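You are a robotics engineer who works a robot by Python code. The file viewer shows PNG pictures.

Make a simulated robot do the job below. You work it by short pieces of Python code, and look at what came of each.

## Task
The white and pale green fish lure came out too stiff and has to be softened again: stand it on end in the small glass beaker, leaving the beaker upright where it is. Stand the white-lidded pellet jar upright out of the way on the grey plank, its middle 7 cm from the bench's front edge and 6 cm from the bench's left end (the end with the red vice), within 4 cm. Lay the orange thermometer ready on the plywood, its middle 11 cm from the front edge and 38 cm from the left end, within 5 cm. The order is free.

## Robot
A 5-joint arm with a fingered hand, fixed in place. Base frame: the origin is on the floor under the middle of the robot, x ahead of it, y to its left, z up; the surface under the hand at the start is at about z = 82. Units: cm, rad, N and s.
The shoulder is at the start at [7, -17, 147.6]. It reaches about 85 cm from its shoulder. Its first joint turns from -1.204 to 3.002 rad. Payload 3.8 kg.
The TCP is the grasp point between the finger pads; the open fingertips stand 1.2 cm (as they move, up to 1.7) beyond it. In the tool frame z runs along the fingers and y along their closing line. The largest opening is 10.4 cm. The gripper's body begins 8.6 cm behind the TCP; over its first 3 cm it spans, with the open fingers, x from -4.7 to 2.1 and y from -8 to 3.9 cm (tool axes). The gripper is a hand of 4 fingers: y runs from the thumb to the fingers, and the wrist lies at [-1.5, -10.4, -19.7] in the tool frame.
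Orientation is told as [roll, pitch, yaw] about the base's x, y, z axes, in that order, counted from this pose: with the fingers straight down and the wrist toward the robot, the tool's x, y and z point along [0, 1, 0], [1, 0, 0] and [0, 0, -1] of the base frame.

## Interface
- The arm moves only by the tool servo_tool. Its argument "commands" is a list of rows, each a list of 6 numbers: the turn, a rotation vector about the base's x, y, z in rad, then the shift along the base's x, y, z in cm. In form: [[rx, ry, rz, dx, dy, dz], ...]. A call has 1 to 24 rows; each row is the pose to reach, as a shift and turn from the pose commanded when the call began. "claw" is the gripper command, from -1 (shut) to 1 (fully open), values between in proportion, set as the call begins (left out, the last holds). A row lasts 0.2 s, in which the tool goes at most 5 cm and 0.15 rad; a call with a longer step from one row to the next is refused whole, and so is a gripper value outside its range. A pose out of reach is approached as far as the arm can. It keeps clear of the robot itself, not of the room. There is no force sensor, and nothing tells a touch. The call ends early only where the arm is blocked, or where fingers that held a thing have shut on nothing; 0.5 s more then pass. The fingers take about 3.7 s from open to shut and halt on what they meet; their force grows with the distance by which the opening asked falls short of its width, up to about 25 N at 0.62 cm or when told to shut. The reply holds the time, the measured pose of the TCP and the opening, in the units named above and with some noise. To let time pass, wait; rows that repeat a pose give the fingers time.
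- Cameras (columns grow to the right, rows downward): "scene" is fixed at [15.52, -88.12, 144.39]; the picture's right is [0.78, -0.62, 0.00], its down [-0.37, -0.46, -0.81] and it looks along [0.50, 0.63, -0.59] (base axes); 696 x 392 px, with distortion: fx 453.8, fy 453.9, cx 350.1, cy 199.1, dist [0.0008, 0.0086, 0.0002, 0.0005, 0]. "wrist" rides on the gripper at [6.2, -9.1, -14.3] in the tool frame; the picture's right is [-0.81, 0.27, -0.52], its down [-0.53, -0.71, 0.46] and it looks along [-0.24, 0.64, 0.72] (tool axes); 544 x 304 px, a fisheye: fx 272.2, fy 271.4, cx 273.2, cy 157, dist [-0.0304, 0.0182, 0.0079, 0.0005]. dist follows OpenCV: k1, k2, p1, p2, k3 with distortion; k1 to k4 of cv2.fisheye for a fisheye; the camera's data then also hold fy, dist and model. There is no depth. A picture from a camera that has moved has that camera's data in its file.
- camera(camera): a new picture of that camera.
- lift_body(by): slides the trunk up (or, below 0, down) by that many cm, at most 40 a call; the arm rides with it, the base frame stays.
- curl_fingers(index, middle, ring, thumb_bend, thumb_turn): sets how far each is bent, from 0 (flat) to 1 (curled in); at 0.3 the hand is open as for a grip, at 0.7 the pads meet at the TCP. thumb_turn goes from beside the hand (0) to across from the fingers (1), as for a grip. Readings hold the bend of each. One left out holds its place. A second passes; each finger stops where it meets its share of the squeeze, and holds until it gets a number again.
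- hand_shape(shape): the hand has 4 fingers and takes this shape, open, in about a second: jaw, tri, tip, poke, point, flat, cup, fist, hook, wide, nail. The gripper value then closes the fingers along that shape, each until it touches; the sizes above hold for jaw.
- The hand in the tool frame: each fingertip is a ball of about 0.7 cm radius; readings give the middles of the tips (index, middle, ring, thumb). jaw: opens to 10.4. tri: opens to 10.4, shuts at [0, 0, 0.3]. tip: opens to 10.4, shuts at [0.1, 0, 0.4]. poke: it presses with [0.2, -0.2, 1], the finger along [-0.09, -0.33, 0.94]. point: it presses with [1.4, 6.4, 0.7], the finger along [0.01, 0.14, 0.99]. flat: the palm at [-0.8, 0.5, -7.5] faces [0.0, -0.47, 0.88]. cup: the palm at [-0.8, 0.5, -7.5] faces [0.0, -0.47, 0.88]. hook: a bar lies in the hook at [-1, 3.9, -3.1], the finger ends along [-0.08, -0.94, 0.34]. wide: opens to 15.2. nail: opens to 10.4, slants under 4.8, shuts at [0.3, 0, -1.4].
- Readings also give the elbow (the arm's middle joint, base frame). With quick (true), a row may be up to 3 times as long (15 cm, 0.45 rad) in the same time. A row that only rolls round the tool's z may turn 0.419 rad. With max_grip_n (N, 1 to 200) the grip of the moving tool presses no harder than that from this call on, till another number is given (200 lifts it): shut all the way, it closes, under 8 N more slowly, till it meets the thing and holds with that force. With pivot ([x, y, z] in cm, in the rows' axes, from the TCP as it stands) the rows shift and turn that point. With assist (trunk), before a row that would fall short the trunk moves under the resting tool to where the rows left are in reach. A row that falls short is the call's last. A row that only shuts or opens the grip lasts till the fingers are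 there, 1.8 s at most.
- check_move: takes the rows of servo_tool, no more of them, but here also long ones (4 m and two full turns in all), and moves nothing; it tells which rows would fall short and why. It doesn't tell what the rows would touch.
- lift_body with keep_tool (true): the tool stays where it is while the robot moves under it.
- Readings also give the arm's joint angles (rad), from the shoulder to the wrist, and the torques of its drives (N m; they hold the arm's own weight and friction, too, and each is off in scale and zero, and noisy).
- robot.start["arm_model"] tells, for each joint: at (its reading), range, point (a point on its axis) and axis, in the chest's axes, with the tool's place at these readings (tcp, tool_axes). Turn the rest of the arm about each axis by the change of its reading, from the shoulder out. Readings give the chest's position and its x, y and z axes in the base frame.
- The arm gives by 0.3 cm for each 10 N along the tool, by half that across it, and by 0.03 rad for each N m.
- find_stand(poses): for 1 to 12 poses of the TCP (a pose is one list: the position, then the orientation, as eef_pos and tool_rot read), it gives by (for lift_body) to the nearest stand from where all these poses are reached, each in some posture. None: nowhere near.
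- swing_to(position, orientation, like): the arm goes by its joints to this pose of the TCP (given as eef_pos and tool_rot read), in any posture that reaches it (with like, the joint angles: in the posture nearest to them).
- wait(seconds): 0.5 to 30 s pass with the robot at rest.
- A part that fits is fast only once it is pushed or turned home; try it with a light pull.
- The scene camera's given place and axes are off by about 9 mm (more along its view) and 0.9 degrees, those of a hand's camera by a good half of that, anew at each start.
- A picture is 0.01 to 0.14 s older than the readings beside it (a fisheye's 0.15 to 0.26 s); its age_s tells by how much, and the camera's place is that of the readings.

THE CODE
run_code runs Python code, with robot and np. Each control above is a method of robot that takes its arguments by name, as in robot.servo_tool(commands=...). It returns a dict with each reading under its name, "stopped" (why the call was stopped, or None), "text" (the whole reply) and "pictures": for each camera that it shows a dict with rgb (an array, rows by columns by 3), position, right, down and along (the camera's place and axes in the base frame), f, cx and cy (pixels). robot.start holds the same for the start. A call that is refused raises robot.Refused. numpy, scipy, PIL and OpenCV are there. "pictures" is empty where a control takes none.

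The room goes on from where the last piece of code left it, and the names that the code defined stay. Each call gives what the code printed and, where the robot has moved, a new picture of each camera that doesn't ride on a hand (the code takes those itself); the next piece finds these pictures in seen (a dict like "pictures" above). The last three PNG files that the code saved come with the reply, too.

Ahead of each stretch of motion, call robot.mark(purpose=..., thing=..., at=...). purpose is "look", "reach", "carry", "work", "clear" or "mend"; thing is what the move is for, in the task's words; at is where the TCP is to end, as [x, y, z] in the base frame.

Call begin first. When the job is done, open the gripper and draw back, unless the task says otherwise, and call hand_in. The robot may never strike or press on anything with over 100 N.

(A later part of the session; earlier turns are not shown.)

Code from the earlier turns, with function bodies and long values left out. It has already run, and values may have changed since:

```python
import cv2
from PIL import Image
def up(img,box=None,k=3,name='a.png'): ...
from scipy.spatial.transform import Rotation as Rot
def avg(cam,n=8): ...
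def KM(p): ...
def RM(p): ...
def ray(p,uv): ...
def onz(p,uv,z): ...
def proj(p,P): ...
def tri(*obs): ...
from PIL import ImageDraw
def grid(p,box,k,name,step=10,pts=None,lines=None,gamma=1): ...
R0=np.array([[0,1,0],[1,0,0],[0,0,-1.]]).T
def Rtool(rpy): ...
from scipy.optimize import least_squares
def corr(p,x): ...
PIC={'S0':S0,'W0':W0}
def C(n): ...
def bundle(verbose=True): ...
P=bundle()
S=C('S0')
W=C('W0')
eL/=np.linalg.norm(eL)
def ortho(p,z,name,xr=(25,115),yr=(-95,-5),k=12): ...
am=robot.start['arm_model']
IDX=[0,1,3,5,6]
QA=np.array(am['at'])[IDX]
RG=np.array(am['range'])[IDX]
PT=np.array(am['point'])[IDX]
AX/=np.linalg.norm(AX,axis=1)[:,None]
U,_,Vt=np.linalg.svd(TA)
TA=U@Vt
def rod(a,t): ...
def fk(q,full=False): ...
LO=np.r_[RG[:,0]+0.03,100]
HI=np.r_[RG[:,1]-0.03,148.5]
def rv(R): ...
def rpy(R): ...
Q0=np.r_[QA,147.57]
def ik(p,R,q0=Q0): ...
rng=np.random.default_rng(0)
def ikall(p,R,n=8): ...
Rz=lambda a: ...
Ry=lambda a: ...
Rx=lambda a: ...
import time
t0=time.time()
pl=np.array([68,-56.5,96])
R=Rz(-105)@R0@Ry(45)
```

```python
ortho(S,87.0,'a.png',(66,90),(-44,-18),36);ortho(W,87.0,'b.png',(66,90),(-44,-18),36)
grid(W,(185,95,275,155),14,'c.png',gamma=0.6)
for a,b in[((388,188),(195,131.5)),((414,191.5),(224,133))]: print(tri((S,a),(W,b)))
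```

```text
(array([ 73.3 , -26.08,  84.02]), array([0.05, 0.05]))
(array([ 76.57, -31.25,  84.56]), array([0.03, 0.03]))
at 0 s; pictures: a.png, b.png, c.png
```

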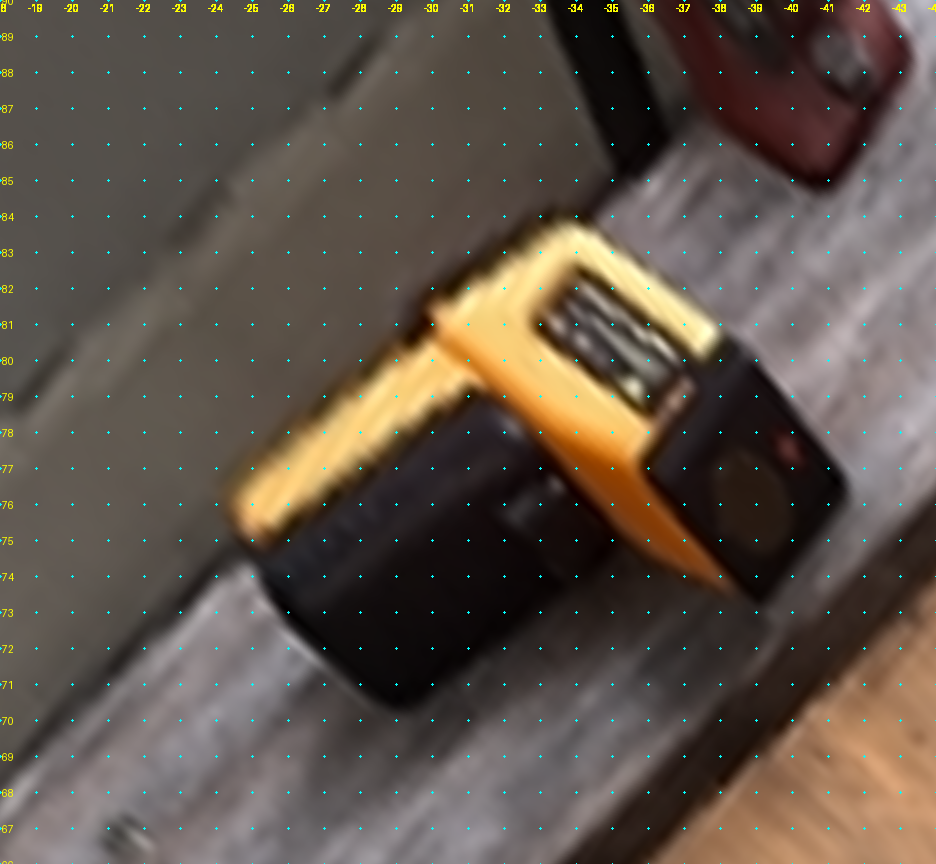

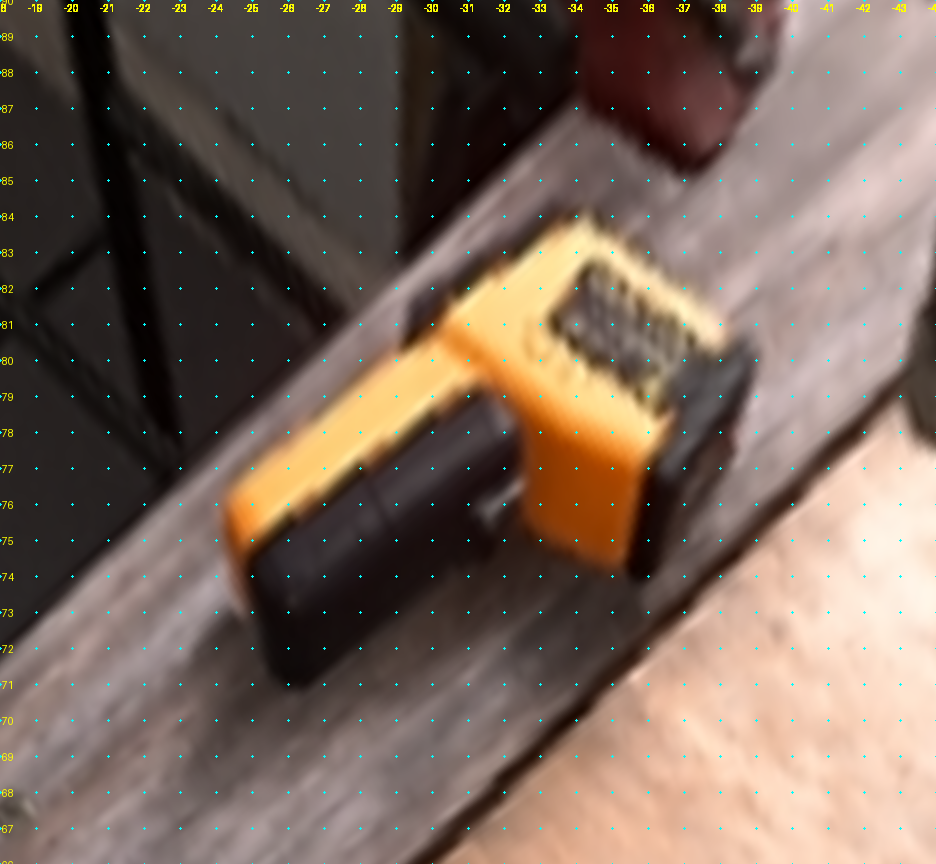

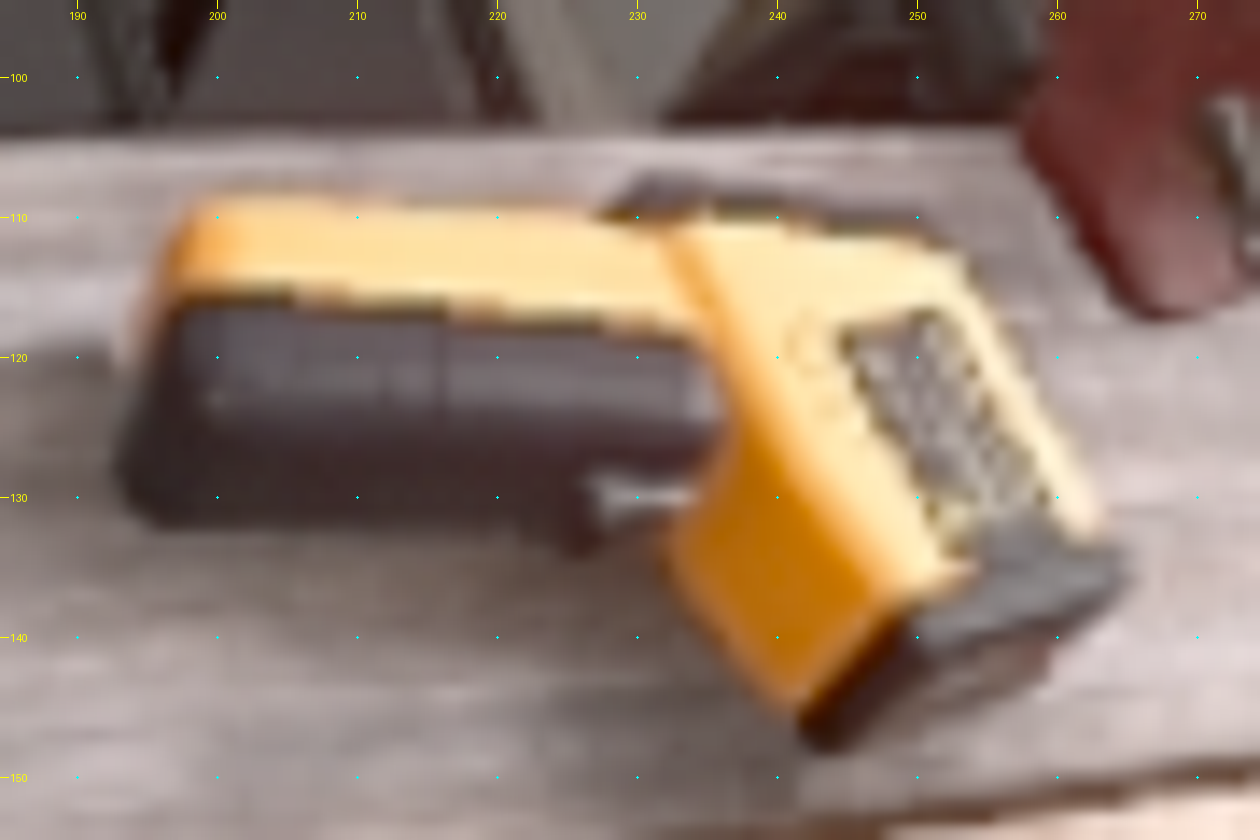

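```python
pt=np.array([77.3,-28.7,85.4])
for yaw in(35,25):
  for lean in(0,10,20,30):
    row=[]
    for tilt in(-10,0,10,20,30,40):
        R=Rz(yaw)@Ry(-lean)@R0@Ry(-tilt)
        o,b=ikall(pt,R,6); row.append(round(b,1) if not o else '/'.join('h%d,e%.1f'%(x[5],x[2]) for x in o))
    print(yaw,lean,R[:,2].round(2),*row)
print()
for yaw in(-45,):
  for lean in(0,10,20,30):
    row=[]
    for tilt in(-10,0,10,20,30,40):
        R=Rz(yaw)@Ry(-lean)@R0@Ry(tilt)
        o,b=ikall(np.array([79.3,-36,85.4]),R,6); row.append(round(b,1) if not o else '/'.join('h%d,e%.1f'%(x[5],x[2]) for x in o))
    print(yaw,lean,R[:,2].round(2),*row)
```

```text
35 0 [ 0.37 -0.53 -0.77] 10.9 8.4 6.2 4.6 2.6 0.8
35 10 [ 0.48 -0.45 -0.75] 12.8 10.4 8.5 6.2 4.0 2.0
35 20 [ 0.58 -0.38 -0.72] 14.9 12.5 9.9 7.5 5.1 2.8
35 30 [ 0.68 -0.31 -0.66] 16.3 13.6 10.9 8.3 5.7 3.3
25 0 [ 0.27 -0.58 -0.77] 9.3 6.7 4.3 2.5 0.3 1.3
25 10 [ 0.39 -0.53 -0.75] 10.9 16.3 6.2 3.7 1.3 0.3
25 20 [ 0.51 -0.47 -0.72] 12.6 9.9 7.2 4.6 2.1 h117,e1.1
25 30 [ 0.62 -0.42 -0.66] 13.4 10.6 7.9 5.2 2.5 h127,e0.7/h129,e0.5

-45 0 [ 0.45  0.45 -0.77] 7.8 5.1 2.4 h113,e0.2/h101,e0.5 2.1 4.0
-45 10 [ 0.55  0.36 -0.75] 8.5 5.8 3.2 0.7 0.8 2.7
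-45 20 [ 0.64  0.27 -0.72] 9.5 6.8 4.2 1.7 h116,e0.9 1.5
-45 30 [ 0.73  0.18 -0.66] 10.5 7.8 5.2 2.7 0.5 0.4
at 0 s; pictures: none, as the robot has not moved
```

```python
def solve(f,n=10,q0=None,lo=LO,hi=HI):
    out=[]
    for i in range(n):
        qi=(Q0 if q0 is None else q0) if i==0 else lo+(hi-lo)*rng.random(6)
        s=least_squares(f,np.clip(qi,lo+1e-4,hi-1e-4),bounds=(lo,hi),x_scale=[1,1,1,1,1,50],max_nfev=150)
        if not any(np.abs((s.x-o[1])/[1,1,1,1,1,50]).max()<0.15 for o in out): out.append((np.linalg.norm(s.fun),s.x))
    return sorted(out,key=lambda a:a[0])
LO[5]=60
def desc(q):
    p,R,js=fk(q,True)
    return 'q%s p%s yaw %.0f yel %.0f xel %.0f z%s elbow%s'%(q.round(2),p.round(1),np.degrees(np.arctan2(R[1,1],R[0,1])),np.degrees(np.arcsin(R[2,1])),np.degrees(np.arcsin(R[2,0])),R[:,2].round(2),js[2].round(0))
for yaw in range(-75,61,15):
    yd=Rz(yaw)[:,1]
    def f(q):
        p,R=fk(q); return np.r_[5*(p-pt),100*R[:,1]@yd,10*(R[:,2]-[0,0,-1]),10*R[2,1]]
    for e,q in solve(f,8)[:2]: print(yaw,round(e,1),desc(q))
```

```text
-75 7.4 q[  1.2    0.2    0.53  -1.29   1.37 113.06] p[ 77.2 -28.7  85.4] yaw -75 yel -25 xel 24 z[ 0.33  0.48 -0.82] elbow[ 39. -24. 104.]
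-75 15.8 q[ 1.31  0.25  1.28 -0.61  0.95 60.  ] p[ 77.3 -28.8  85.4] yaw -73 yel 45 xel 45 z[ 0.96  0.27 -0.02] elbow[ 40. -25.  55.]
-60 5.7 q[  1.11   0.2    0.68  -1.25   1.08 113.19] p[ 77.3 -28.7  85.4] yaw -60 yel -15 xel 25 z[ 0.25  0.42 -0.87] elbow[ 38. -24. 101.]
-60 11.7 q[  1.53   0.12   0.15  -1.36  -2.43 104.29] p[ 77.1 -28.7  85.4] yaw 120 yel -50 xel -12 z[ 0.63 -0.47 -0.61] elbow[ 41. -21. 106.]
-45 3.7 q[  1.09   0.2    0.74  -1.22   0.76 112.53] p[ 77.3 -28.7  85.4] yaw -45 yel -6 xel 19 z[ 0.17  0.31 -0.94] elbow[ 38. -24. 100.]
-45 11.8 q[  1.52   0.12   0.16  -1.39  -2.63 104.68] p[ 77.1 -28.7  85.4] yaw 135 yel -51 xel -8 z[ 0.69 -0.39 -0.62] elbow[ 41. -21. 106.]
-30 1.8 q[  1.12   0.19   0.68  -1.17   0.44 112.55] p[ 77.3 -28.7  85.4] yaw -30 yel -1 xel 10 z[ 0.07  0.16 -0.98] elbow[ 38. -23. 101.]
-30 19.0 q[  0.86   0.14   0.06   0.45   2.97 124.58] p[ 77.3 -28.7  85.4] yaw -32 yel -61 xel 15 z[0.91 0.05 0.42] elbow[ 34. -22. 105.]
-15 0.0 q[  1.17   0.18   0.61  -1.14   0.12 112.56] p[ 77.3 -28.7  85.4] yaw -15 yel 0 xel 0 z[ 0.  0. -1.] elbow[ 39. -23. 102.]
-15 12.2 q[  1.34   0.13   0.32  -1.41  -2.97 110.7 ] p[ 77.  -28.6  85.4] yaw 162 yel -52 xel -1 z[ 0.76 -0.22 -0.62] elbow[ 40. -21. 106.]
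0 1.0 q[ 1.77  0.18  0.06 -1.18 -0.22 91.22] p[ 77.3 -28.7  85.4] yaw -0 yel 0 xel -6 z[ 0.  -0.1 -1. ] elbow[ 39. -23. 101.]
0 12.0 q[  1.62   0.16   0.06  -1.45   2.97 101.  ] p[ 77.  -28.8  85.4] yaw -177 yel -50 xel 2 z[ 0.77 -0.01 -0.64] elbow[ 40. -22. 106.]
15 2.9 q[ 1.79  0.16  0.06 -1.18 -0.53 90.1 ] p[ 77.3 -28.7  85.4] yaw 15 yel -2 xel -17 z[ 0.04 -0.28 -0.96] elbow[ 39. -23. 100.]
15 11.2 q[  1.46   0.16   0.21  -1.46   2.81 106.72] p[ 77.1 -28.7  85.4] yaw -165 yel -48 xel 5 z[ 0.75  0.07 -0.66] elbow[ 41. -22. 106.]
30 5.0 q[ 1.79  0.15  0.06 -1.2  -0.86 89.72] p[ 77.3 -28.7  85.4] yaw 30 yel -8 xel -26 z[ 0.11 -0.45 -0.89] elbow[ 39. -22. 100.]
30 18.4 q[ 1.25  0.14  1.39 -0.98 -2.41 66.36] p[ 77.3 -28.8  85.4] yaw 31 yel -34 xel -39 z[ 0.7  -0.48  0.53] elbow[ 40. -22.  58.]
45 7.1 q[ 1.72  0.13  0.06 -1.21 -1.18 94.28] p[ 77.3 -28.7  85.4] yaw 45 yel -19 xel -30 z[ 0.17 -0.57 -0.8 ] elbow[ 40. -21. 102.]
45 10.6 q[  1.41   0.18   0.26  -1.44   2.35 108.26] p[ 77.1 -28.7  85.4] yaw -135 yel -45 xel 11 z[ 0.66  0.3  -0.69] elbow[ 40. -23. 106.]
60 8.9 q[ 1.63  0.12  0.06 -1.2  -1.48 99.94] p[ 77.2 -28.7  85.4] yaw 60 yel -29 xel -28 z[ 0.26 -0.63 -0.73] elbow[ 40. -21. 105.]
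60 15.7 q[  0.57   0.18   1.02   0.39  -0.73 108.22] p[ 77.3 -28.7  85.4] yaw 59 yel 44 xel -46 z[ 0.87 -0.5  -0.02] elbow[ 28. -23.  82.]
at 0 s; pictures: none, as the robot has not moved
```

```python
G={}
for yaw,h in[(35,112),(30,112),(25,112),(30,120),(30,125),(30,105)]:
    yd=Rz(yaw)[:,1]
    def f(q):
        p,R=fk(q); return np.r_[20*(p-pt),300*R[:,1]@yd,5*(R[:,2]-[0,0,-1]),20*R[2,1],(q[5]-h)]
    e,q=solve(f,1,np.array([1.1,.2,.7,-1.2,-.8,h]))[0]; print(yaw,round(e,1),desc(q)); G[yaw,h]=q
Rg=fk(G[30,112])[1]
cT=np.array([79,-31.3,85.4])
for dy in range(-90,31,10):
    p=np.array([50.4,-46.75,84])+Rz(dy)@(pt-cT)
    o,b=ikall(p,Rz(dy)@Rg,6); print(dy,round(b,1),[desc(x) for x in o])
```

```text
35 4.0 q[  0.86   0.14   1.1   -1.01  -0.96 112.03] p[ 77.3 -28.7  85.4] yaw 35 yel -2 xel -46 z[ 0.39 -0.6  -0.7 ] elbow[ 34. -22.  92.]
30 3.3 q[  0.93   0.14   1.01  -1.08  -0.84 112.02] p[ 77.3 -28.7  85.4] yaw 30 yel -2 xel -38 z[ 0.29 -0.55 -0.78] elbow[ 36. -22.  94.]
25 2.8 q[  0.99   0.14   0.92  -1.11  -0.72 112.01] p[ 77.3 -28.7  85.4] yaw 25 yel -1 xel -32 z[ 0.21 -0.49 -0.84] elbow[ 37. -22.  96.]
30 3.3 q[  0.88   0.13   0.83  -0.85  -0.82 120.03] p[ 77.3 -28.7  85.4] yaw 30 yel -1 xel -38 z[ 0.29 -0.54 -0.79] elbow[ 35. -21. 101.]
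30 3.2 q[  0.9    0.13   0.62  -0.66  -0.82 125.04] p[ 77.3 -28.7  85.4] yaw 30 yel -1 xel -37 z[ 0.29 -0.53 -0.8 ] elbow[ 35. -21. 107.]
30 3.4 q[  1.03   0.14   1.07  -1.23  -0.85 105.  ] p[ 77.3 -28.7  85.4] yaw 30 yel -2 xel -39 z[ 0.29 -0.55 -0.78] elbow[ 37. -22.  90.]
-90 8.3 []
-80 7.2 []
-70 5.8 []
-60 4.1 []
-50 2.2 []
-40 0.2 []
-30 0.0 ['q[  0.13   0.61   1.91  -1.39  -0.11 118.83] p[ 50.2 -43.6  84. ] yaw -0 yel -2 xel -38 z[-0.02 -0.62 -0.78] elbow[ 13. -36.  92.]']
-20 0.0 ['q[ -0.02   0.55   1.69  -0.95  -0.19 129.74] p[ 49.7 -43.7  84. ] yaw 10 yel -2 xel -38 z[ 0.09 -0.62 -0.78] elbow[  9. -35. 101.]']
-10 0.0 ['q[ -0.92   2.18   2.02  -0.78   1.5  115.99] p[ 49.2 -43.9  84. ] yaw 20 yel -2 xel -38 z[ 0.19 -0.59 -0.78] elbow[ 24. -45. 125.]']
0 0.0 ['q[ -0.76   1.94   2.03  -0.6    1.11 114.78] p[ 48.7 -44.1  84. ] yaw 30 yel -2 xel -38 z[ 0.29 -0.55 -0.78] elbow[ 17. -49. 122.]']
10 0.0 ['q[ -0.7    1.77   1.96  -0.39   0.83 116.17] p[ 48.3 -44.5  84. ] yaw 40 yel -2 xel -38 z[ 0.38 -0.49 -0.78] elbow[ 14. -50. 119.]']
20 0.0 ['q[ -0.69   1.69   1.86  -0.16   0.64 117.71] p[ 47.9 -44.9  84. ] yaw 50 yel -2 xel -38 z[ 0.46 -0.42 -0.78] elbow[ 12. -51. 119.]']
30 0.0 ['q[ -0.7    1.67   1.76   0.08   0.51 118.37] p[ 47.6 -45.3  84. ] yaw 60 yel -2 xel -38 z[ 0.53 -0.33 -0.78] elbow[ 11. -51. 119.]']
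at 0 s; pictures: none, as the robot has not moved
```

```python
for uv in[(231.7,133),(241,145),(244,147.5),(226,133.5),(221.5,132)]: print(uv,onz(W,uv,83.8),onz(W,uv,84.6))
for uv in[(227,130),(233.5,130)]: print(uv,onz(W,uv,86))
pa=np.array([79.2,-35.9,85.8])
for yaw,h in[(-37,112),(-37,120),(-37,125),(-37,130)]:
    yd=Rz(yaw)[:,1]
    def f(q):
        p,R=fk(q); return np.r_[20*(p-pa),300*R[:,1]@yd,5*(R[:,2]-[0,0,-1]),20*R[2,1],(q[5]-h)]
    e,q=solve(f,1,np.array([1.1,.2,.7,-1.2,.5,h]))[0]; print(yaw,round(e,1),desc(q)); G[yaw,h]=q
Rg=fk(G[-37,120])[1]
for dy in range(-90,61,10):
    p=np.array([50.4,-46.75,84])+Rz(dy)@(pa-cT)
    o,b=ikall(p,Rz(dy)@Rg,6); print(dy,round(b,1),[desc(x) for x in o])
print('jar')
for pj in([68.6,-55.9,93],[70.2,-21.3,94.4]):
  for h in(115,120,125,130,135,140):
    def f(q):
        p,R=fk(q); return np.r_[20*(p-pj),30*(R[:,2]-[0,0,-1]),(q[5]-h)]
    e,q=solve(f,1,np.array([1.1,.4,.9,-1.2,0,h]))[0]; print(round(e,1),desc(q))
```

```text
(231.7, 133) [ 78.442 -32.727  83.8  ] [ 77.735 -32.655  84.6  ]
(241, 145) [ 77.032 -35.729  83.8  ] [ 76.351 -35.601  84.6  ]
(244, 147.5) [ 76.901 -36.551  83.8  ] [ 76.223 -36.409  84.6  ]
(226, 133.5) [ 77.444 -31.722  83.8  ] [ 76.756 -31.668  84.6  ]
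(221.5, 132) [ 77.111 -30.735  83.8  ] [ 76.429 -30.699  84.6  ]
(227, 130) [ 76.484 -31.383  86.   ]
(233.5, 130) [ 77.46  -32.542  86.   ]
-37 1.4 q[  1.35   0.28   0.2   -0.84   0.47 111.89] p[ 79.2 -35.9  85.8] yaw -37 yel 2 xel 14 z[ 0.17  0.18 -0.97] elbow[ 39. -26. 108.]
-37 3.0 q[  1.22   0.27   0.18  -0.61   0.51 119.02] p[ 79.2 -35.9  85.8] yaw -37 yel 7 xel 15 z[ 0.25  0.14 -0.96] elbow[ 39. -26. 110.]
-37 5.1 q[  1.13   0.27   0.19  -0.45   0.53 122.37] p[ 79.2 -35.9  85.8] yaw -37 yel 11 xel 17 z[ 0.33  0.13 -0.94] elbow[ 38. -26. 111.]
-37 8.1 q[  1.08   0.26   0.19  -0.32   0.55 124.29] p[ 79.2 -35.9  85.8] yaw -37 yel 16 xel 19 z[ 0.4   0.11 -0.91] elbow[ 37. -26. 111.]
-90 4.6 []
-80 3.4 []
-70 1.8 []
-60 0.1 []
-50 0.0 ['q[  0.07   0.76   1.82  -1.62   1.65 120.86] p[ 47.  -49.9  84.4] yaw -87 yel 7 xel 15 z[ 0.27 -0.1  -0.96] elbow[ 12. -40.  97.]']
-40 0.0 ['q[ -0.01   0.74   1.68  -1.3    1.57 126.9 ] p[ 47.6 -50.4  84.4] yaw -77 yel 7 xel 15 z[ 0.29 -0.05 -0.96] elbow[ 10. -40. 102.]']
-30 0.0 ['q[ -0.02   0.68   1.48  -0.97   1.43 133.07] p[ 48.3 -50.8  84.4] yaw -67 yel 7 xel 15 z[ 0.29 -0.   -0.96] elbow[  9. -38. 107.]']
-20 0.0 ['q[  0.1    0.55   1.    -0.5    1.19 142.81] p[ 49.  -51.1  84.4] yaw -57 yel 7 xel 15 z[ 0.29  0.05 -0.96] elbow[ 13. -35. 114.]']
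-10 0.0 ['q[ -1.04   2.05   1.69  -0.54   2.84 120.79] p[ 49.8 -51.3  84.4] yaw -47 yel 7 xel 15 z[ 0.27  0.1  -0.96] elbow[ 22. -47. 126.]']
0 0.0 ['q[ -0.89   1.94   1.65  -0.35   2.58 118.21] p[ 50.6 -51.3  84.4] yaw -37 yel 7 xel 15 z[ 0.25  0.14 -0.96] elbow[ 18. -49. 124.]']
10 0.0 ['q[ -0.81   1.9    1.58  -0.14   2.4  116.22] p[ 51.4 -51.2  84.4] yaw -27 yel 7 xel 15 z[ 0.22  0.19 -0.96] elbow[ 17. -49. 122.]']
20 0.0 ['q[ -0.76   1.9    1.5    0.07   2.28 113.86] p[ 52.2 -51.   84.4] yaw -17 yel 7 xel 15 z[ 0.19  0.22 -0.96] elbow[ 17. -49. 120.]', 'q[ 2.38  0.63  0.17 -1.75 -0.26 61.76] p[ 52.2 -51.   84.4] yaw -17 yel 7 xel 15 z[ 0.19  0.22 -0.96] elbow[ 24. -37.  84.]']
30 0.0 ['q[ -0.72   1.94   1.41   0.3    2.19 110.65] p[ 52.9 -50.6  84.4] yaw -7 yel 7 xel 15 z[ 0.15  0.25 -0.96] elbow[ 17. -49. 118.]']
40 0.0 ['q[ -0.68   1.99   1.3    0.55   2.13 105.99] p[ 53.5 -50.1  84.4] yaw 3 yel 7 xel 15 z[ 0.1   0.27 -0.96] elbow[ 18. -48. 115.]', 'q[-0.51  2.4   0.52  1.42  2.56 70.21] p[ 53.5 -50.1  84.4] yaw 3 yel 7 xel 15 z[ 0.1   0.27 -0.96] elbow[ 22. -40.  91.]']
50 0.0 ['q[-0.61  2.09  1.15  0.86  2.13 97.77] p[ 54.1 -49.6  84.4] yaw 13 yel 7 xel 15 z[ 0.05  0.29 -0.96] elbow[ 19. -46. 110.]']
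60 1.3 []
jar
0.0 q[  1.35   0.57   0.34  -1.08   0.2  115.  ] p[ 68.6 -55.9  93. ] yaw -41 yel 0 xel 0 z[ 0. -0. -1.] elbow[ 35. -35. 111.]
0.3 q[  1.33   0.56   0.19  -0.91   0.21 119.94] p[ 68.6 -55.9  93. ] yaw -41 yel 1 xel 0 z[ 0.01 -0.01 -1.  ] elbow[ 36. -35. 116.]
1.7 q[  1.24   0.55   0.18  -0.79   0.28 124.44] p[ 68.6 -55.9  93. ] yaw -42 yel 3 xel 0 z[ 0.04 -0.03 -1.  ] elbow[ 35. -35. 118.]
3.7 q[  1.16   0.54   0.19  -0.67   0.33 128.21] p[ 68.6 -55.9  93. ] yaw -43 yel 6 xel 1 z[ 0.09 -0.06 -0.99] elbow[ 35. -34. 119.]
6.5 q[  1.09   0.53   0.19  -0.55   0.36 131.02] p[ 68.6 -55.9  93. ] yaw -42 yel 10 xel 1 z[ 0.14 -0.09 -0.99] elbow[ 34. -34. 120.]
9.8 q[  1.03   0.52   0.19  -0.45   0.38 132.9 ] p[ 68.6 -55.9  93. ] yaw -41 yel 13 xel 2 z[ 0.19 -0.12 -0.97] elbow[ 34. -34. 120.]
0.0 q[  0.95   0.1    1.32  -1.64   0.09 115.  ] p[ 70.2 -21.3  94.4] yaw -9 yel 0 xel 0 z[ 0. -0. -1.] elbow[ 36. -20.  98.]
0.0 q[  0.87   0.1    1.31  -1.53   0.1  120.  ] p[ 70.2 -21.3  94.4] yaw -9 yel 0 xel 0 z[ 0.  0. -1.] elbow[ 35. -20. 100.]
0.0 q[  0.8    0.09   1.26  -1.41   0.11 125.  ] p[ 70.2 -21.3  94.4] yaw -9 yel -0 xel 0 z[-0.  0. -1.] elbow[ 33. -20. 104.]
0.0 q[  0.74   0.09   1.18  -1.28   0.11 130.  ] p[ 70.2 -21.3  94.4] yaw -9 yel -0 xel -0 z[-0.  0. -1.] elbow[ 32. -20. 107.]
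0.0 q[  0.71   0.09   1.06  -1.13   0.11 135.  ] p[ 70.2 -21.3  94.4] yaw -8 yel 0 xel 0 z[ 0.  0. -1.] elbow[ 31. -20. 111.]
0.0 q[  0.71   0.08   0.88  -0.95   0.1  140.  ] p[ 70.2 -21.3  94.4] yaw -8 yel 0 xel 0 z[ 0.  0. -1.] elbow[ 31. -20. 116.]
at 0 s; pictures: none, as the robot has not moved
```

```python
t0v=Rz(-15)[:,0]; pg=np.array([67.2,-55,94.9])
for tilt in(30,40,50):
 for h in(115,122,130):
    def f(q):
        p,R=fk(q); return np.r_[20*(p-pg),57*R[:,1]@t0v,57*R[2,1],57*(R[2,0]-np.sin(np.radians(tilt))),3*(q[5]-h)]
    e,q=solve(f,1,np.array([.84,.67,1.2,-1.3,1.7,h]))[0]; print('G',round(e,1),desc(q))
    tt=fk(q)[1].T@t0v
    def f2(q):
        p,R=fk(q); return np.r_[20*(p-[59.7,-40.1,90.5]),57*(R@tt-[0,0,-1]),3*(q[5]-h)]
    for e,q in solve(f2,10)[:3]: print('    R',round(e,1),desc(q))
```

```text
G 12.9 q[  0.92   0.61   1.09  -1.43   1.56 115.1 ] p[ 67.2 -55.   94.9] yaw -97 yel -9 xel 35 z[ 0.59  0.06 -0.8 ] elbow[ 31. -37. 101.]
    R 0.0 q[  0.42   0.45   1.87  -1.38  -0.81 115.  ] p[ 59.7 -40.1  90.5] yaw 24 yel -8 xel -55 z[ 0.26 -0.79 -0.56] elbow[ 22. -32.  88.]
    R 0.9 q[ -0.91   2.54   1.9   -0.71   1.41 114.82] p[ 59.7 -40.1  90.5] yaw 36 yel -8 xel -54 z[ 0.42 -0.71 -0.57] elbow[ 31. -36. 130.]
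    R 37.5 q[  1.47   0.45   0.12  -1.96   1.96 114.27] p[ 59.5 -40.   90.5] yaw -148 yel -25 xel -18 z[ 0.16  0.5  -0.85] elbow[ 38. -32. 114.]
G 12.9 q[  0.84   0.59   1.    -1.3    1.61 121.89] p[ 67.2 -55.   94.9] yaw -97 yel -10 xel 34 z[ 0.58  0.07 -0.81] elbow[ 30. -36. 105.]
    R 0.0 q[  0.28   0.45   1.78  -1.12  -0.81 122.  ] p[ 59.7 -40.1  90.5] yaw 28 yel -8 xel -56 z[ 0.32 -0.78 -0.54] elbow[ 18. -32.  93.]
    R 16.6 q[ -0.95   2.54   1.8   -0.52   1.45 117.74] p[ 59.6 -40.2  90.6] yaw 38 yel -11 xel -46 z[ 0.35 -0.66 -0.66] elbow[ 31. -36. 132.]
G 14.2 q[  0.8    0.56   0.81  -1.09   1.64 129.62] p[ 67.2 -55.   94.9] yaw -96 yel -11 xel 33 z[ 0.57  0.1  -0.81] elbow[ 30. -35. 112.]
    R 0.0 q[  0.19   0.41   1.61  -0.84  -0.86 130.  ] p[ 59.7 -40.1  90.5] yaw 32 yel -8 xel -57 z[ 0.38 -0.76 -0.53] elbow[ 16. -31. 100.]
    R 36.5 q[ -0.98   2.54   1.74  -0.4    1.53 119.63] p[ 59.3 -40.4  90.7] yaw 37 yel -11 xel -41 z[ 0.29 -0.61 -0.73] elbow[ 32. -36. 133.]
G 10.8 q[  0.81   0.63   1.21  -1.36   1.69 114.95] p[ 67.2 -55.   94.9] yaw -97 yel -8 xel 42 z[ 0.69  0.01 -0.73] elbow[ 29. -37.  98.]
    R 0.0 q[  0.5    0.44   1.81  -1.5   -0.71 115.  ] p[ 59.7 -40.1  90.5] yaw 18 yel -8 xel -48 z[ 0.15 -0.74 -0.66] elbow[ 24. -31.  89.]
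    R 0.0 q[ -0.88   2.5    1.85  -0.54   1.45 115.  ] p[ 59.7 -40.1  90.5] yaw 37 yel -8 xel -48 z[ 0.38 -0.65 -0.66] elbow[ 30. -37. 130.]
    R 31.9 q[  1.47   0.44   0.13  -1.97   2.02 114.41] p[ 59.5 -40.   90.5] yaw -151 yel -24 xel -17 z[ 0.18  0.47 -0.86] elbow[ 38. -31. 114.]
G 11.6 q[  0.73   0.61   1.11  -1.23   1.73 121.78] p[ 67.2 -55.   94.9] yaw -97 yel -9 xel 41 z[ 0.67  0.03 -0.74] elbow[ 28. -36. 103.]
    R 0.0 q[  0.36   0.43   1.74  -1.26  -0.71 122.  ] p[ 59.7 -40.1  90.5] yaw 22 yel -8 xel -49 z[ 0.2  -0.74 -0.64] elbow[ 21. -31.  94.]
    R 12.9 q[ -0.96   2.54   1.77  -0.46   1.54 118.49] p[ 59.6 -40.2  90.6] yaw 36 yel -9 xel -42 z[ 0.31 -0.62 -0.72] elbow[ 32. -36. 132.]
    R 883.8 q[  2.94   2.54   0.06  -1.74  -0.61 139.82] p[ 16.7 -48.4  90.1] yaw -49 yel -21 xel 68 z[0.78 0.61 0.12] elbow[ -2. -36. 113.]
G 13.4 q[  0.7    0.57   0.93  -1.02   1.75 129.58] p[ 67.2 -55.   94.9] yaw -96 yel -10 xel 40 z[ 0.66  0.06 -0.75] elbow[ 28. -35. 110.]
    R 0.0 q[  0.26   0.4    1.59  -0.99  -0.77 130.  ] p[ 59.7 -40.1  90.5] yaw 27 yel -9 xel -50 z[ 0.27 -0.73 -0.62] elbow[ 18. -30. 100.]
    R 33.8 q[ -0.99   2.54   1.71  -0.37   1.63 120.15] p[ 59.3 -40.4  90.7] yaw 34 yel -9 xel -37 z[ 0.24 -0.57 -0.78] elbow[ 32. -36. 133.]
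G 10.3 q[  0.72   0.65   1.29  -1.27   1.8  114.83] p[ 67.2 -55.   94.9] yaw -97 yel -7 xel 49 z[ 0.77 -0.02 -0.64] elbow[ 27. -38.  97.]
    R 0.0 q[ -0.85   2.47   1.78  -0.33   1.46 115.  ] p[ 59.7 -40.1  90.5] yaw 39 yel -8 xel -41 z[ 0.34 -0.57 -0.75] elbow[ 29. -38. 130.]
    R 0.0 q[  0.58   0.42   1.74  -1.6   -0.6  115.  ] p[ 59.7 -40.1  90.5] yaw 12 yel -8 xel -41 z[ 0.03 -0.66 -0.75] elbow[ 26. -31.  91.]
    R 885.0 q[  2.94   2.54   0.06  -1.75  -0.62 139.66] p[ 16.7 -48.3  89.9] yaw -49 yel -20 xel 69 z[0.78 0.62 0.12] elbow[ -2. -36. 113.]
G 11.7 q[  0.65   0.63   1.19  -1.14   1.84 121.67] p[ 67.2 -55.   94.9] yaw -97 yel -8 xel 48 z[ 0.75  0.01 -0.66] elbow[ 26. -37. 102.]
    R 0.0 q[  0.44   0.41   1.68  -1.38  -0.62 122.  ] p[ 59.7 -40.1  90.5] yaw 16 yel -8 xel -42 z[ 0.08 -0.68 -0.73] elbow[ 23. -31.  95.]
    R 9.9 q[ -0.97   2.54   1.73  -0.38   1.61 119.14] p[ 59.6 -40.2  90.6] yaw 35 yel -9 xel -38 z[ 0.26 -0.58 -0.77] elbow[ 32. -36. 132.]
    R 29.2 q[  1.34   0.42   0.17  -1.86   1.96 120.84] p[ 59.5 -40.   90.5] yaw -145 yel -23 xel -15 z[ 0.15  0.45 -0.88] elbow[ 38. -31. 117.]
G 14.1 q[  0.62   0.58   1.    -0.93   1.84 129.5 ] p[ 67.2 -55.   94.9] yaw -95 yel -10 xel 46 z[ 0.74  0.05 -0.67] elbow[ 26. -36. 108.]
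    R 0.0 q[  0.33   0.38   1.55  -1.11  -0.68 130.  ] p[ 59.7 -40.1  90.5] yaw 22 yel -10 xel -44 z[ 0.15 -0.7  -0.7 ] elbow[ 20. -30. 101.]
    R 31.7 q[ -1.     2.54   1.68  -0.33   1.73 120.62] p[ 59.3 -40.4  90.7] yaw 31 yel -7 xel -34 z[ 0.2  -0.53 -0.82] elbow[ 32. -36. 133.]
at 0 s; pictures: none, as the robot has not moved
```

```python
LOG=[]
def state(n=4):
    rs=[robot.camera(camera='wrist') for _ in range(n)]
    m=lambda k:np.mean([r[k] for r in rs],0)
    q=np.r_[m('joint angles')[IDX],m('chest position')[2]]
    R=Rot.from_matrix([Rtool(r['tool_rot']) for r in rs]).mean().as_matrix()
    d=dict(q=q,p=m('eef_pos'),R=R,open=m('opening'),tips=m('fingertips'),tq=m('joint torques'),bend=m('bend'))
    d['tw']=d['p']+d['tips']@R.T; LOG.append(d); return d
print(robot.camera(camera='wrist').keys())
def rows_from(poses,p0,R0_): return [[float(v) for v in np.r_[rv(R@R0_.T),p-p0]] for p,R in poses]
def resample(qs,dp=3.6,dr=0.12,dq=0.2,nmax=24,ease=True):
    ps=[fk(q) for q in qs]
    c=[max(np.linalg.norm(b[0]-a[0])/dp,np.linalg.norm(rv(b[1]@a[1].T))/dr,np.abs(q2-q1)[:5].max()/dq) for a,b,q1,q2 in zip(ps,ps[1:],qs,qs[1:])]
    c=np.r_[0,np.cumsum(c)]; n=int(np.ceil(c[-1]))+(2 if ease else 0)
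    w=np.ones(n)
    if ease and n>=4: w[0]=w[-1]=0.35;w[1]=w[-2]=0.7
    t=np.cumsum(w)/w.sum()*c[-1]; qs=np.array(qs)
    return np.array([[np.interp(x,c,qs[:,j]) for j in range(6)] for x in t])
def jpath(qa,qb,pos,N=20,wr=2.0):
    # smooth joint path at fixed trunk whose TCP follows pos(s), with least hand turning
    h=qa[5]; ss=np.linspace(0,1,N+1); x0=np.array([qa[:5]+(qb[:5]-qa[:5])*s for s in ss[1:-1]])
    def f(x):
        Q=np.vstack([qa[:5],x.reshape(-1,5),qb[:5]]); ps=[fk(np.r_[q,h]) for q in Q]
        return np.r_[np.ravel([0.3*(p[0]-pos(s)) for p,s in zip(ps[1:-1],ss[1:-1])]),np.diff(Q,axis=0).ravel(),2*np.diff(Q,2,axis=0).ravel(),wr*np.ravel([rv(b[1]@a[1].T) for a,b in zip(ps,ps[1:])])]
    s=least_squares(f,x0.ravel(),bounds=(np.tile(LO[:5],N-1),np.tile(HI[:5],N-1)),max_nfev=25)
    return np.c_[np.vstack([qa[:5],s.x.reshape(-1,5),qb[:5]]),np.full(N+1,h)]
hd=np.array([0.574,-0.819,0]); pt=np.array([74.8,-25.1,85.7])+3.9*hd
def thgrasp(p0,yaw,h):
    yd=Rz(yaw)[:,1]
    def f(q):
        p,R=fk(q); return np.r_[20*(p-p0),300*R[:,1]@yd,5*(R[:,2]-[0,0,-1]),14*R[2,1],10*(q[5]-h)]
    return solve(f,1,np.array([.9,.14,.9,-1,-.8,h]))[0][1]
qg=thgrasp(pt,30,117.5);print(desc(qg))
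qb=qg.copy();qb[5]=Q0[5]
pa_,pb_=fk(Q0)[0],fk(qb)[0]
Qp=resample(jpath(Q0,qb,lambda s:pa_+(pb_-pa_)*s))
for q in Qp: print(desc(q))
rows=rows_from([fk(q) for q in Qp],*fk(Q0))
print(robot.check_move(commands=rows)['text'])
```

```text
dict_keys(['stopped', 'text', 'taken', 'pictures'])
q[  0.91   0.13   0.89  -0.98  -0.83 117.5 ] p[ 77.  -28.3  85.7] yaw 30 yel -3 xel -37 z[ 0.26 -0.54 -0.8 ] elbow[ 35. -21.  99.]
q[ -0.89   2.18   1.99  -0.4    2.2  147.57] p[ 48.1 -35.8 113.8] yaw -0 yel 1 xel 1 z[ 0.02  0.02 -1.  ] elbow[ 24. -45. 158.]
q[ -0.83   2.05   1.99  -0.38   2.1  147.57] p[ 47.6 -36.6 114.5] yaw -1 yel 4 xel 4 z[ 0.08  0.07 -0.99] elbow[ 20. -47. 156.]
q[ -0.74   1.85   2.01  -0.35   1.96 147.57] p[ 47.1 -36.9 115.1] yaw -2 yel 9 xel 8 z[ 0.16  0.13 -0.98] elbow[ 15. -50. 153.]
q[ -0.64   1.65   2.02  -0.32   1.82 147.57] p[ 47.1 -36.3 115.6] yaw -3 yel 15 xel 12 z[ 0.26  0.2  -0.95] elbow[ 11. -51. 148.]
q[ -0.56   1.46   2.01  -0.31   1.66 147.57] p[ 47.7 -36.5 115.5] yaw -5 yel 20 xel 14 z[ 0.36  0.22 -0.91] elbow[  7. -51. 143.]
q[ -0.47   1.26   1.99  -0.31   1.51 147.57] p[ 48.5 -36.1 115.2] yaw -8 yel 26 xel 16 z[ 0.46  0.23 -0.86] elbow[  5. -49. 137.]
q[ -0.38   1.07   1.97  -0.31   1.34 147.57] p[ 49.9 -35.3 114.7] yaw -11 yel 31 xel 16 z[ 0.55  0.22 -0.81] elbow[  4. -47. 131.]
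q[ -0.29   0.88   1.94  -0.34   1.14 147.57] p[ 51.8 -34.6 114.1] yaw -14 yel 36 xel 15 z[ 0.61  0.17 -0.77] elbow[  4. -43. 126.]
q[ -0.2    0.75   1.92  -0.4    0.95 147.57] p[ 53.6 -34.  113.9] yaw -13 yel 38 xel 10 z[ 0.64  0.09 -0.76] elbow[  5. -40. 123.]
q[ -0.12   0.65   1.91  -0.48   0.75 147.57] p[ 55.4 -33.5 113.9] yaw -10 yel 40 xel 5 z[ 0.64 -0.01 -0.77] elbow[  7. -38. 120.]
q[ -0.04   0.56   1.89  -0.57   0.55 147.57] p[ 57.4 -33.  114.2] yaw -6 yel 39 xel -1 z[ 0.62 -0.1  -0.78] elbow[  9. -35. 119.]
q[  0.06   0.47   1.85  -0.65   0.36 147.57] p[ 59.6 -32.5 114.3] yaw -2 yel 37 xel -7 z[ 0.59 -0.18 -0.79] elbow[ 12. -32. 118.]
q[  0.17   0.39   1.79  -0.74   0.16 147.57] p[ 62.  -31.9 114.5] yaw 2 yel 34 xel -13 z[ 0.54 -0.26 -0.8 ] elbow[ 15. -30. 117.]
q[  0.27   0.33   1.72  -0.81  -0.02 147.57] p[ 64.4 -31.4 114.7] yaw 6 yel 29 xel -19 z[ 0.49 -0.32 -0.81] elbow[ 18. -28. 117.]
q[  0.37   0.28   1.63  -0.88  -0.18 147.57] p[ 66.6 -30.8 114.9] yaw 10 yel 24 xel -24 z[ 0.44 -0.37 -0.82] elbow[ 22. -26. 118.]
q[  0.47   0.23   1.53  -0.93  -0.32 147.57] p[ 68.8 -30.3 115.1] yaw 14 yel 19 xel -28 z[ 0.39 -0.41 -0.82] elbow[ 25. -25. 119.]
q[  0.57   0.2    1.41  -0.97  -0.46 147.57] p[ 70.9 -29.8 115.2] yaw 18 yel 13 xel -31 z[ 0.35 -0.45 -0.82] elbow[ 27. -24. 121.]
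q[  0.68   0.17   1.27  -0.99  -0.58 147.57] p[ 73.  -29.3 115.4] yaw 22 yel 8 xel -34 z[ 0.31 -0.48 -0.82] elbow[ 30. -23. 123.]
q[  0.79   0.15   1.1   -1.    -0.7  147.57] p[ 75.  -28.8 115.6] yaw 26 yel 2 xel -36 z[ 0.28 -0.51 -0.81] elbow[ 33. -22. 126.]
q[  0.87   0.14   0.96  -0.98  -0.79 147.57] p[ 76.4 -28.5 115.7] yaw 28 yel -1 xel -36 z[ 0.27 -0.53 -0.81] elbow[ 35. -22. 128.]
q[  0.91   0.13   0.89  -0.98  -0.83 147.57] p[ 77.  -28.3 115.8] yaw 30 yel -3 xel -37 z[ 0.26 -0.54 -0.8 ] elbow[ 35. -21. 129.]
every row is in reach
fingertips at the last pose, as now bent (base frame): [[81.9, -25.1, 114.9], [82.8, -26.3, 115.8], [83.4, -27.2, 117.2], [72.0, -31.3, 115.9]]
at 0 s; pictures: scene
```

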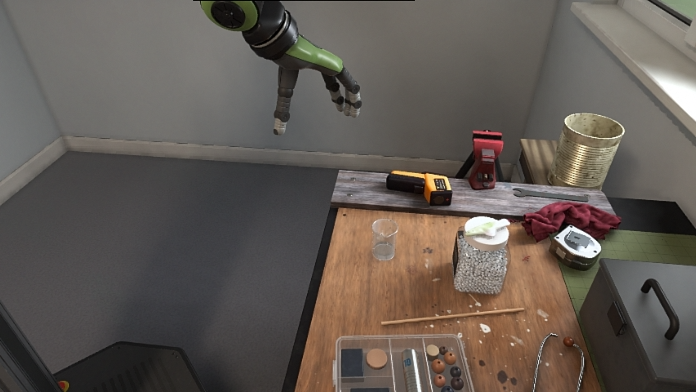

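```python
def rd(r,show=True):
    global ST
    q=np.r_[np.array(r['joint angles'])[IDX],r['chest position'][2]]
    d=dict(q=q,p=np.array(r['eef_pos']),R=Rtool(r['tool_rot']),open=r['opening'],tips=np.array(r['fingertips']),tq=np.array(r['joint torques']),bend=r['bend'])
    d['tw']=d['p']+d['tips']@d['R'].T; LOG.append(d); ST=d
    if show:
        print('stopped',r['stopped'],'t',r['t'],'p',d['p'],'open',d['open'],'bend',d['bend'],'tq',d['tq']); print('  ',desc(q),'fkerr',(fk(q)[0]-d['p']).round(2),rv(fk(q)[1]@d['R'].T).round(3))
        print('   tips',d['tips'].round(2).tolist(),'\n   world',d['tw'].round(2).tolist())
    return d
robot.mark(purpose='reach',thing='orange thermometer',at=[float(v) for v in pt])
rd(robot.hand_shape(shape='tri'))
r=robot.servo_tool(commands=rows,claw=0.35);rd(r);print(r['text'])
PIC['W1']=avg('wrist');PIC['S1']=avg('scene');ST1=ST
if not r['stopped'] and np.linalg.norm(ST['p']-pb_)<2 and abs(ST['q'][5]-147.5)<3:
    rd(robot.lift_body(by=-22))
    PIC['W2']=avg('wrist');PIC['S2']=avg('scene');ST2=ST
    grid(C('W2'),(0,0,544,304),2.5,'b.png',step=20,pts=ST['tw'])
grid(C('W1'),(0,0,544,304),2.5,'a.png',step=20,pts=list(P.values()))
```

```text
stopped None t 0.9 p [ 48.33 -35.18 113.38] open 10.21 bend [0.31, 0.3, 0.92, 0.3, 0.97] tq [11.22  5.93 -0.86 -1.25  0.05 -0.38  0.1 ]
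   q[ -0.92   2.25   1.98  -0.41   2.25 147.57] p[ 48.3 -35.2 113.4] yaw 0 yel -0 xel -0 z[-0. -0. -1.] elbow[ 26. -43. 158.] fkerr [-0.07 -0.02  0.01] [-0.  0.  0.]
   tips [[0.91, 5.8, 0.3], [-0.9, 5.91, 0.35], [-2.53, -0.69, -4.99], [-0.01, -5.9, 0.15]] 
   world [[54.13, -34.27, 113.08], [54.24, -36.08, 113.03], [47.64, -37.71, 118.37], [42.43, -35.19, 113.23]]
stopped None t 5.5 p [ 77.26 -28.4  115.79] open 7.02 bend [0.43, 0.43, 0.95, 0.43, 0.99] tq [18.1   0.69 -0.4   6.14  0.04  0.79  0.15]
   q[  0.91   0.13   0.89  -0.97  -0.83 147.57] p[ 77.1 -28.3 115.7] yaw 30 yel -3 xel -37 z[ 0.27 -0.54 -0.8 ] elbow[ 35. -21. 129.] fkerr [-0.11  0.1  -0.07] [0.001 0.001 0.   ]
   tips [[0.94, 4.22, 0.43], [-0.95, 4.26, 0.4], [-2.45, -0.68, -5.56], [0.06, -4.32, 0.29]] 
   world [[80.62, -25.88, 114.68], [81.45, -27.13, 115.83], [76.23, -27.41, 121.73], [73.58, -30.67, 115.73]]
t: 5.5
eef_pos: [77.26, -28.4, 115.79]
tool_rot: [-0.643, 0.048, 0.524]
opening: 7.02
shape: tri
bend: [0.43, 0.43, 0.95, 0.43, 0.99]
fingertips: [[0.94, 4.22, 0.43], [-0.95, 4.26, 0.4], [-2.45, -0.68, -5.56], [0.06, -4.32, 0.29]]
joint angles: [0.911, 0.129, 0.0, 0.888, 0.0, -0.967, -0.827]
joint torques: [18.1, 0.69, -0.4, 6.14, 0.04, 0.79, 0.15]
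elbow: [35.46, -21.47, 129.26]
joints allow a turn about the tool's z of: [0.0, 0.0]
trunk travel left (down, up): [-92.8, 1.2]
chest position: [-0.08, -0.05, 147.57]
chest axes: [[1.0, 0.0, -0.0001], [0.0, 1.0, 0.0001], [0.0001, -0.0001, 1.0]]
stopped None t 9.0 p [ 77.24 -28.3   93.83] open 7.02 bend [0.43, 0.43, 0.95, 0.43, 0.99] tq [17.95  0.95 -0.75  6.13  0.04  0.8   0.18]
   q[  0.91   0.13   0.89  -0.97  -0.83 125.52] p[ 77.1 -28.3  93.7] yaw 30 yel -3 xel -37 z[ 0.27 -0.54 -0.8 ] elbow[ 35. -21. 107.] fkerr [-0.09  0.   -0.16] [-0.003  0.002 -0.   ]
   tips [[0.94, 4.22, 0.43], [-0.95, 4.26, 0.4], [-2.45, -0.68, -5.56], [0.06, -4.32, 0.29]] 
   world [[80.61, -25.78, 92.73], [81.44, -27.03, 93.88], [76.2, -27.33, 99.78], [73.56, -30.57, 93.76]]
at 9 s; pictures: scene, b.png, a.png
```

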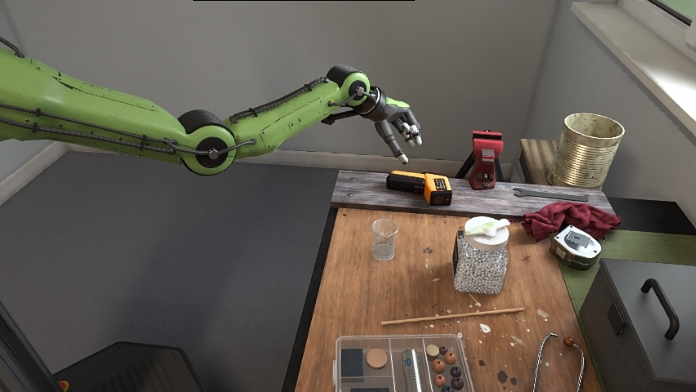

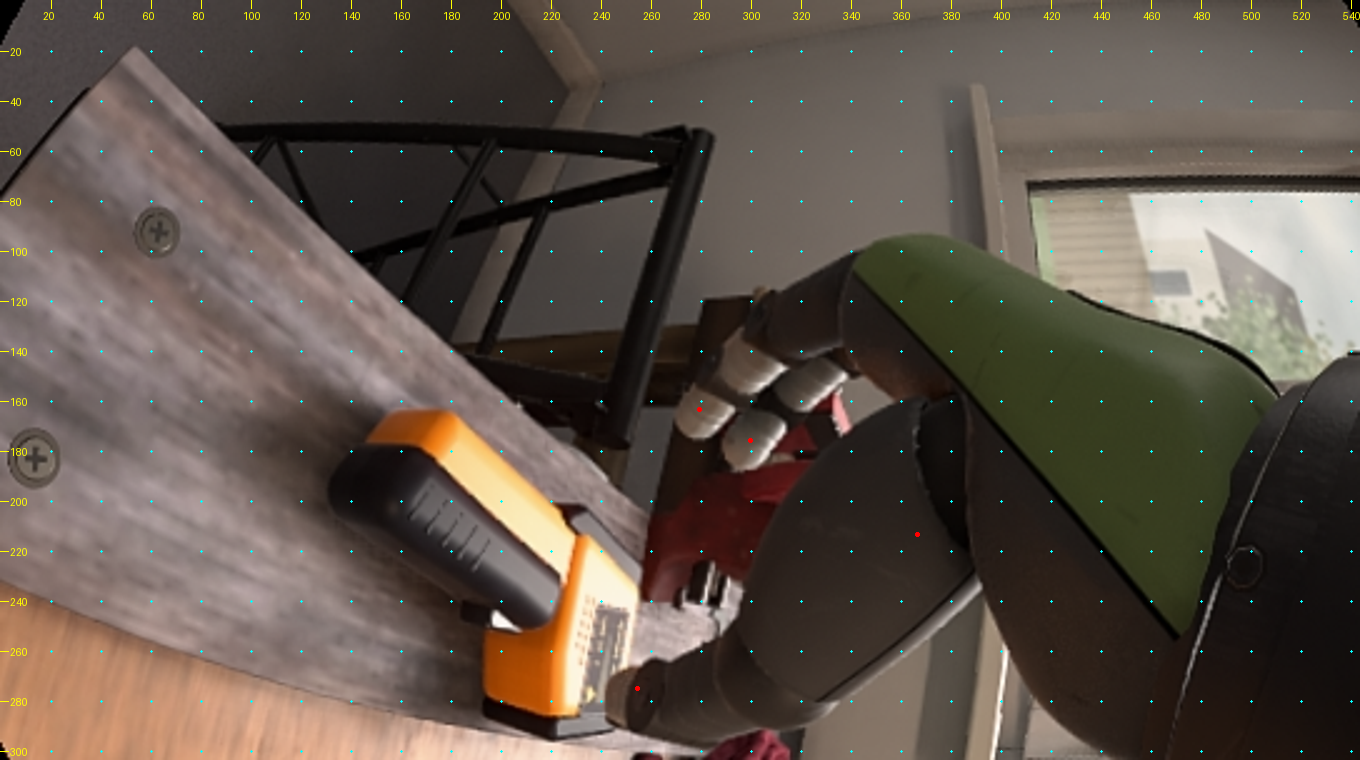

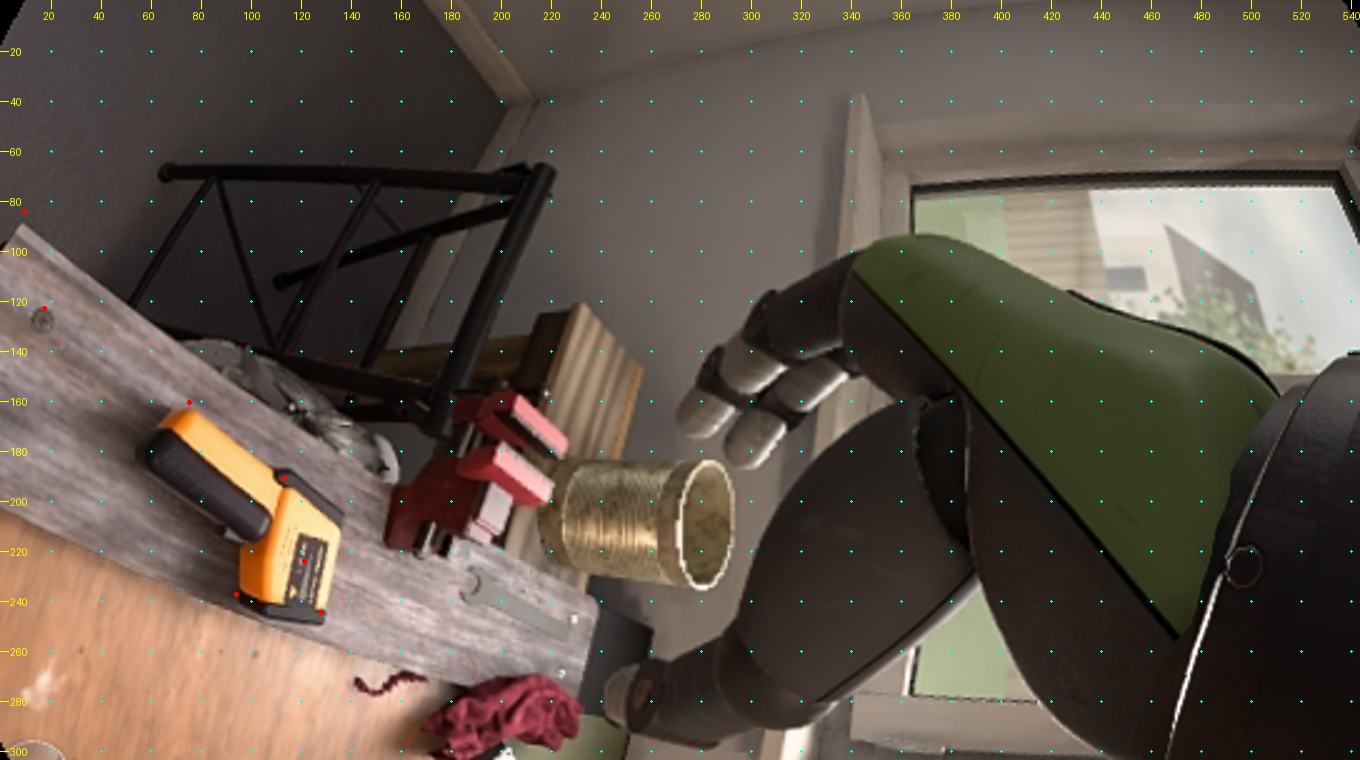

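```python
grid(C('S2'),(370,105,440,175),13,'a.png',pts=ST2['tw'])
uv=proj(C('S1'),ST1['p'])[0].astype(int);print(uv)
grid(C('S1'),(uv[0]-35,max(0,uv[1]-35),uv[0]+35,uv[1]+35),13,'b.png',pts=ST1['tw'])
grid(C('W1'),(0,80,160,304),5,'c.png')
```

```text
[418  49]
at 9 s; pictures: a.png, b.png, c.png
```

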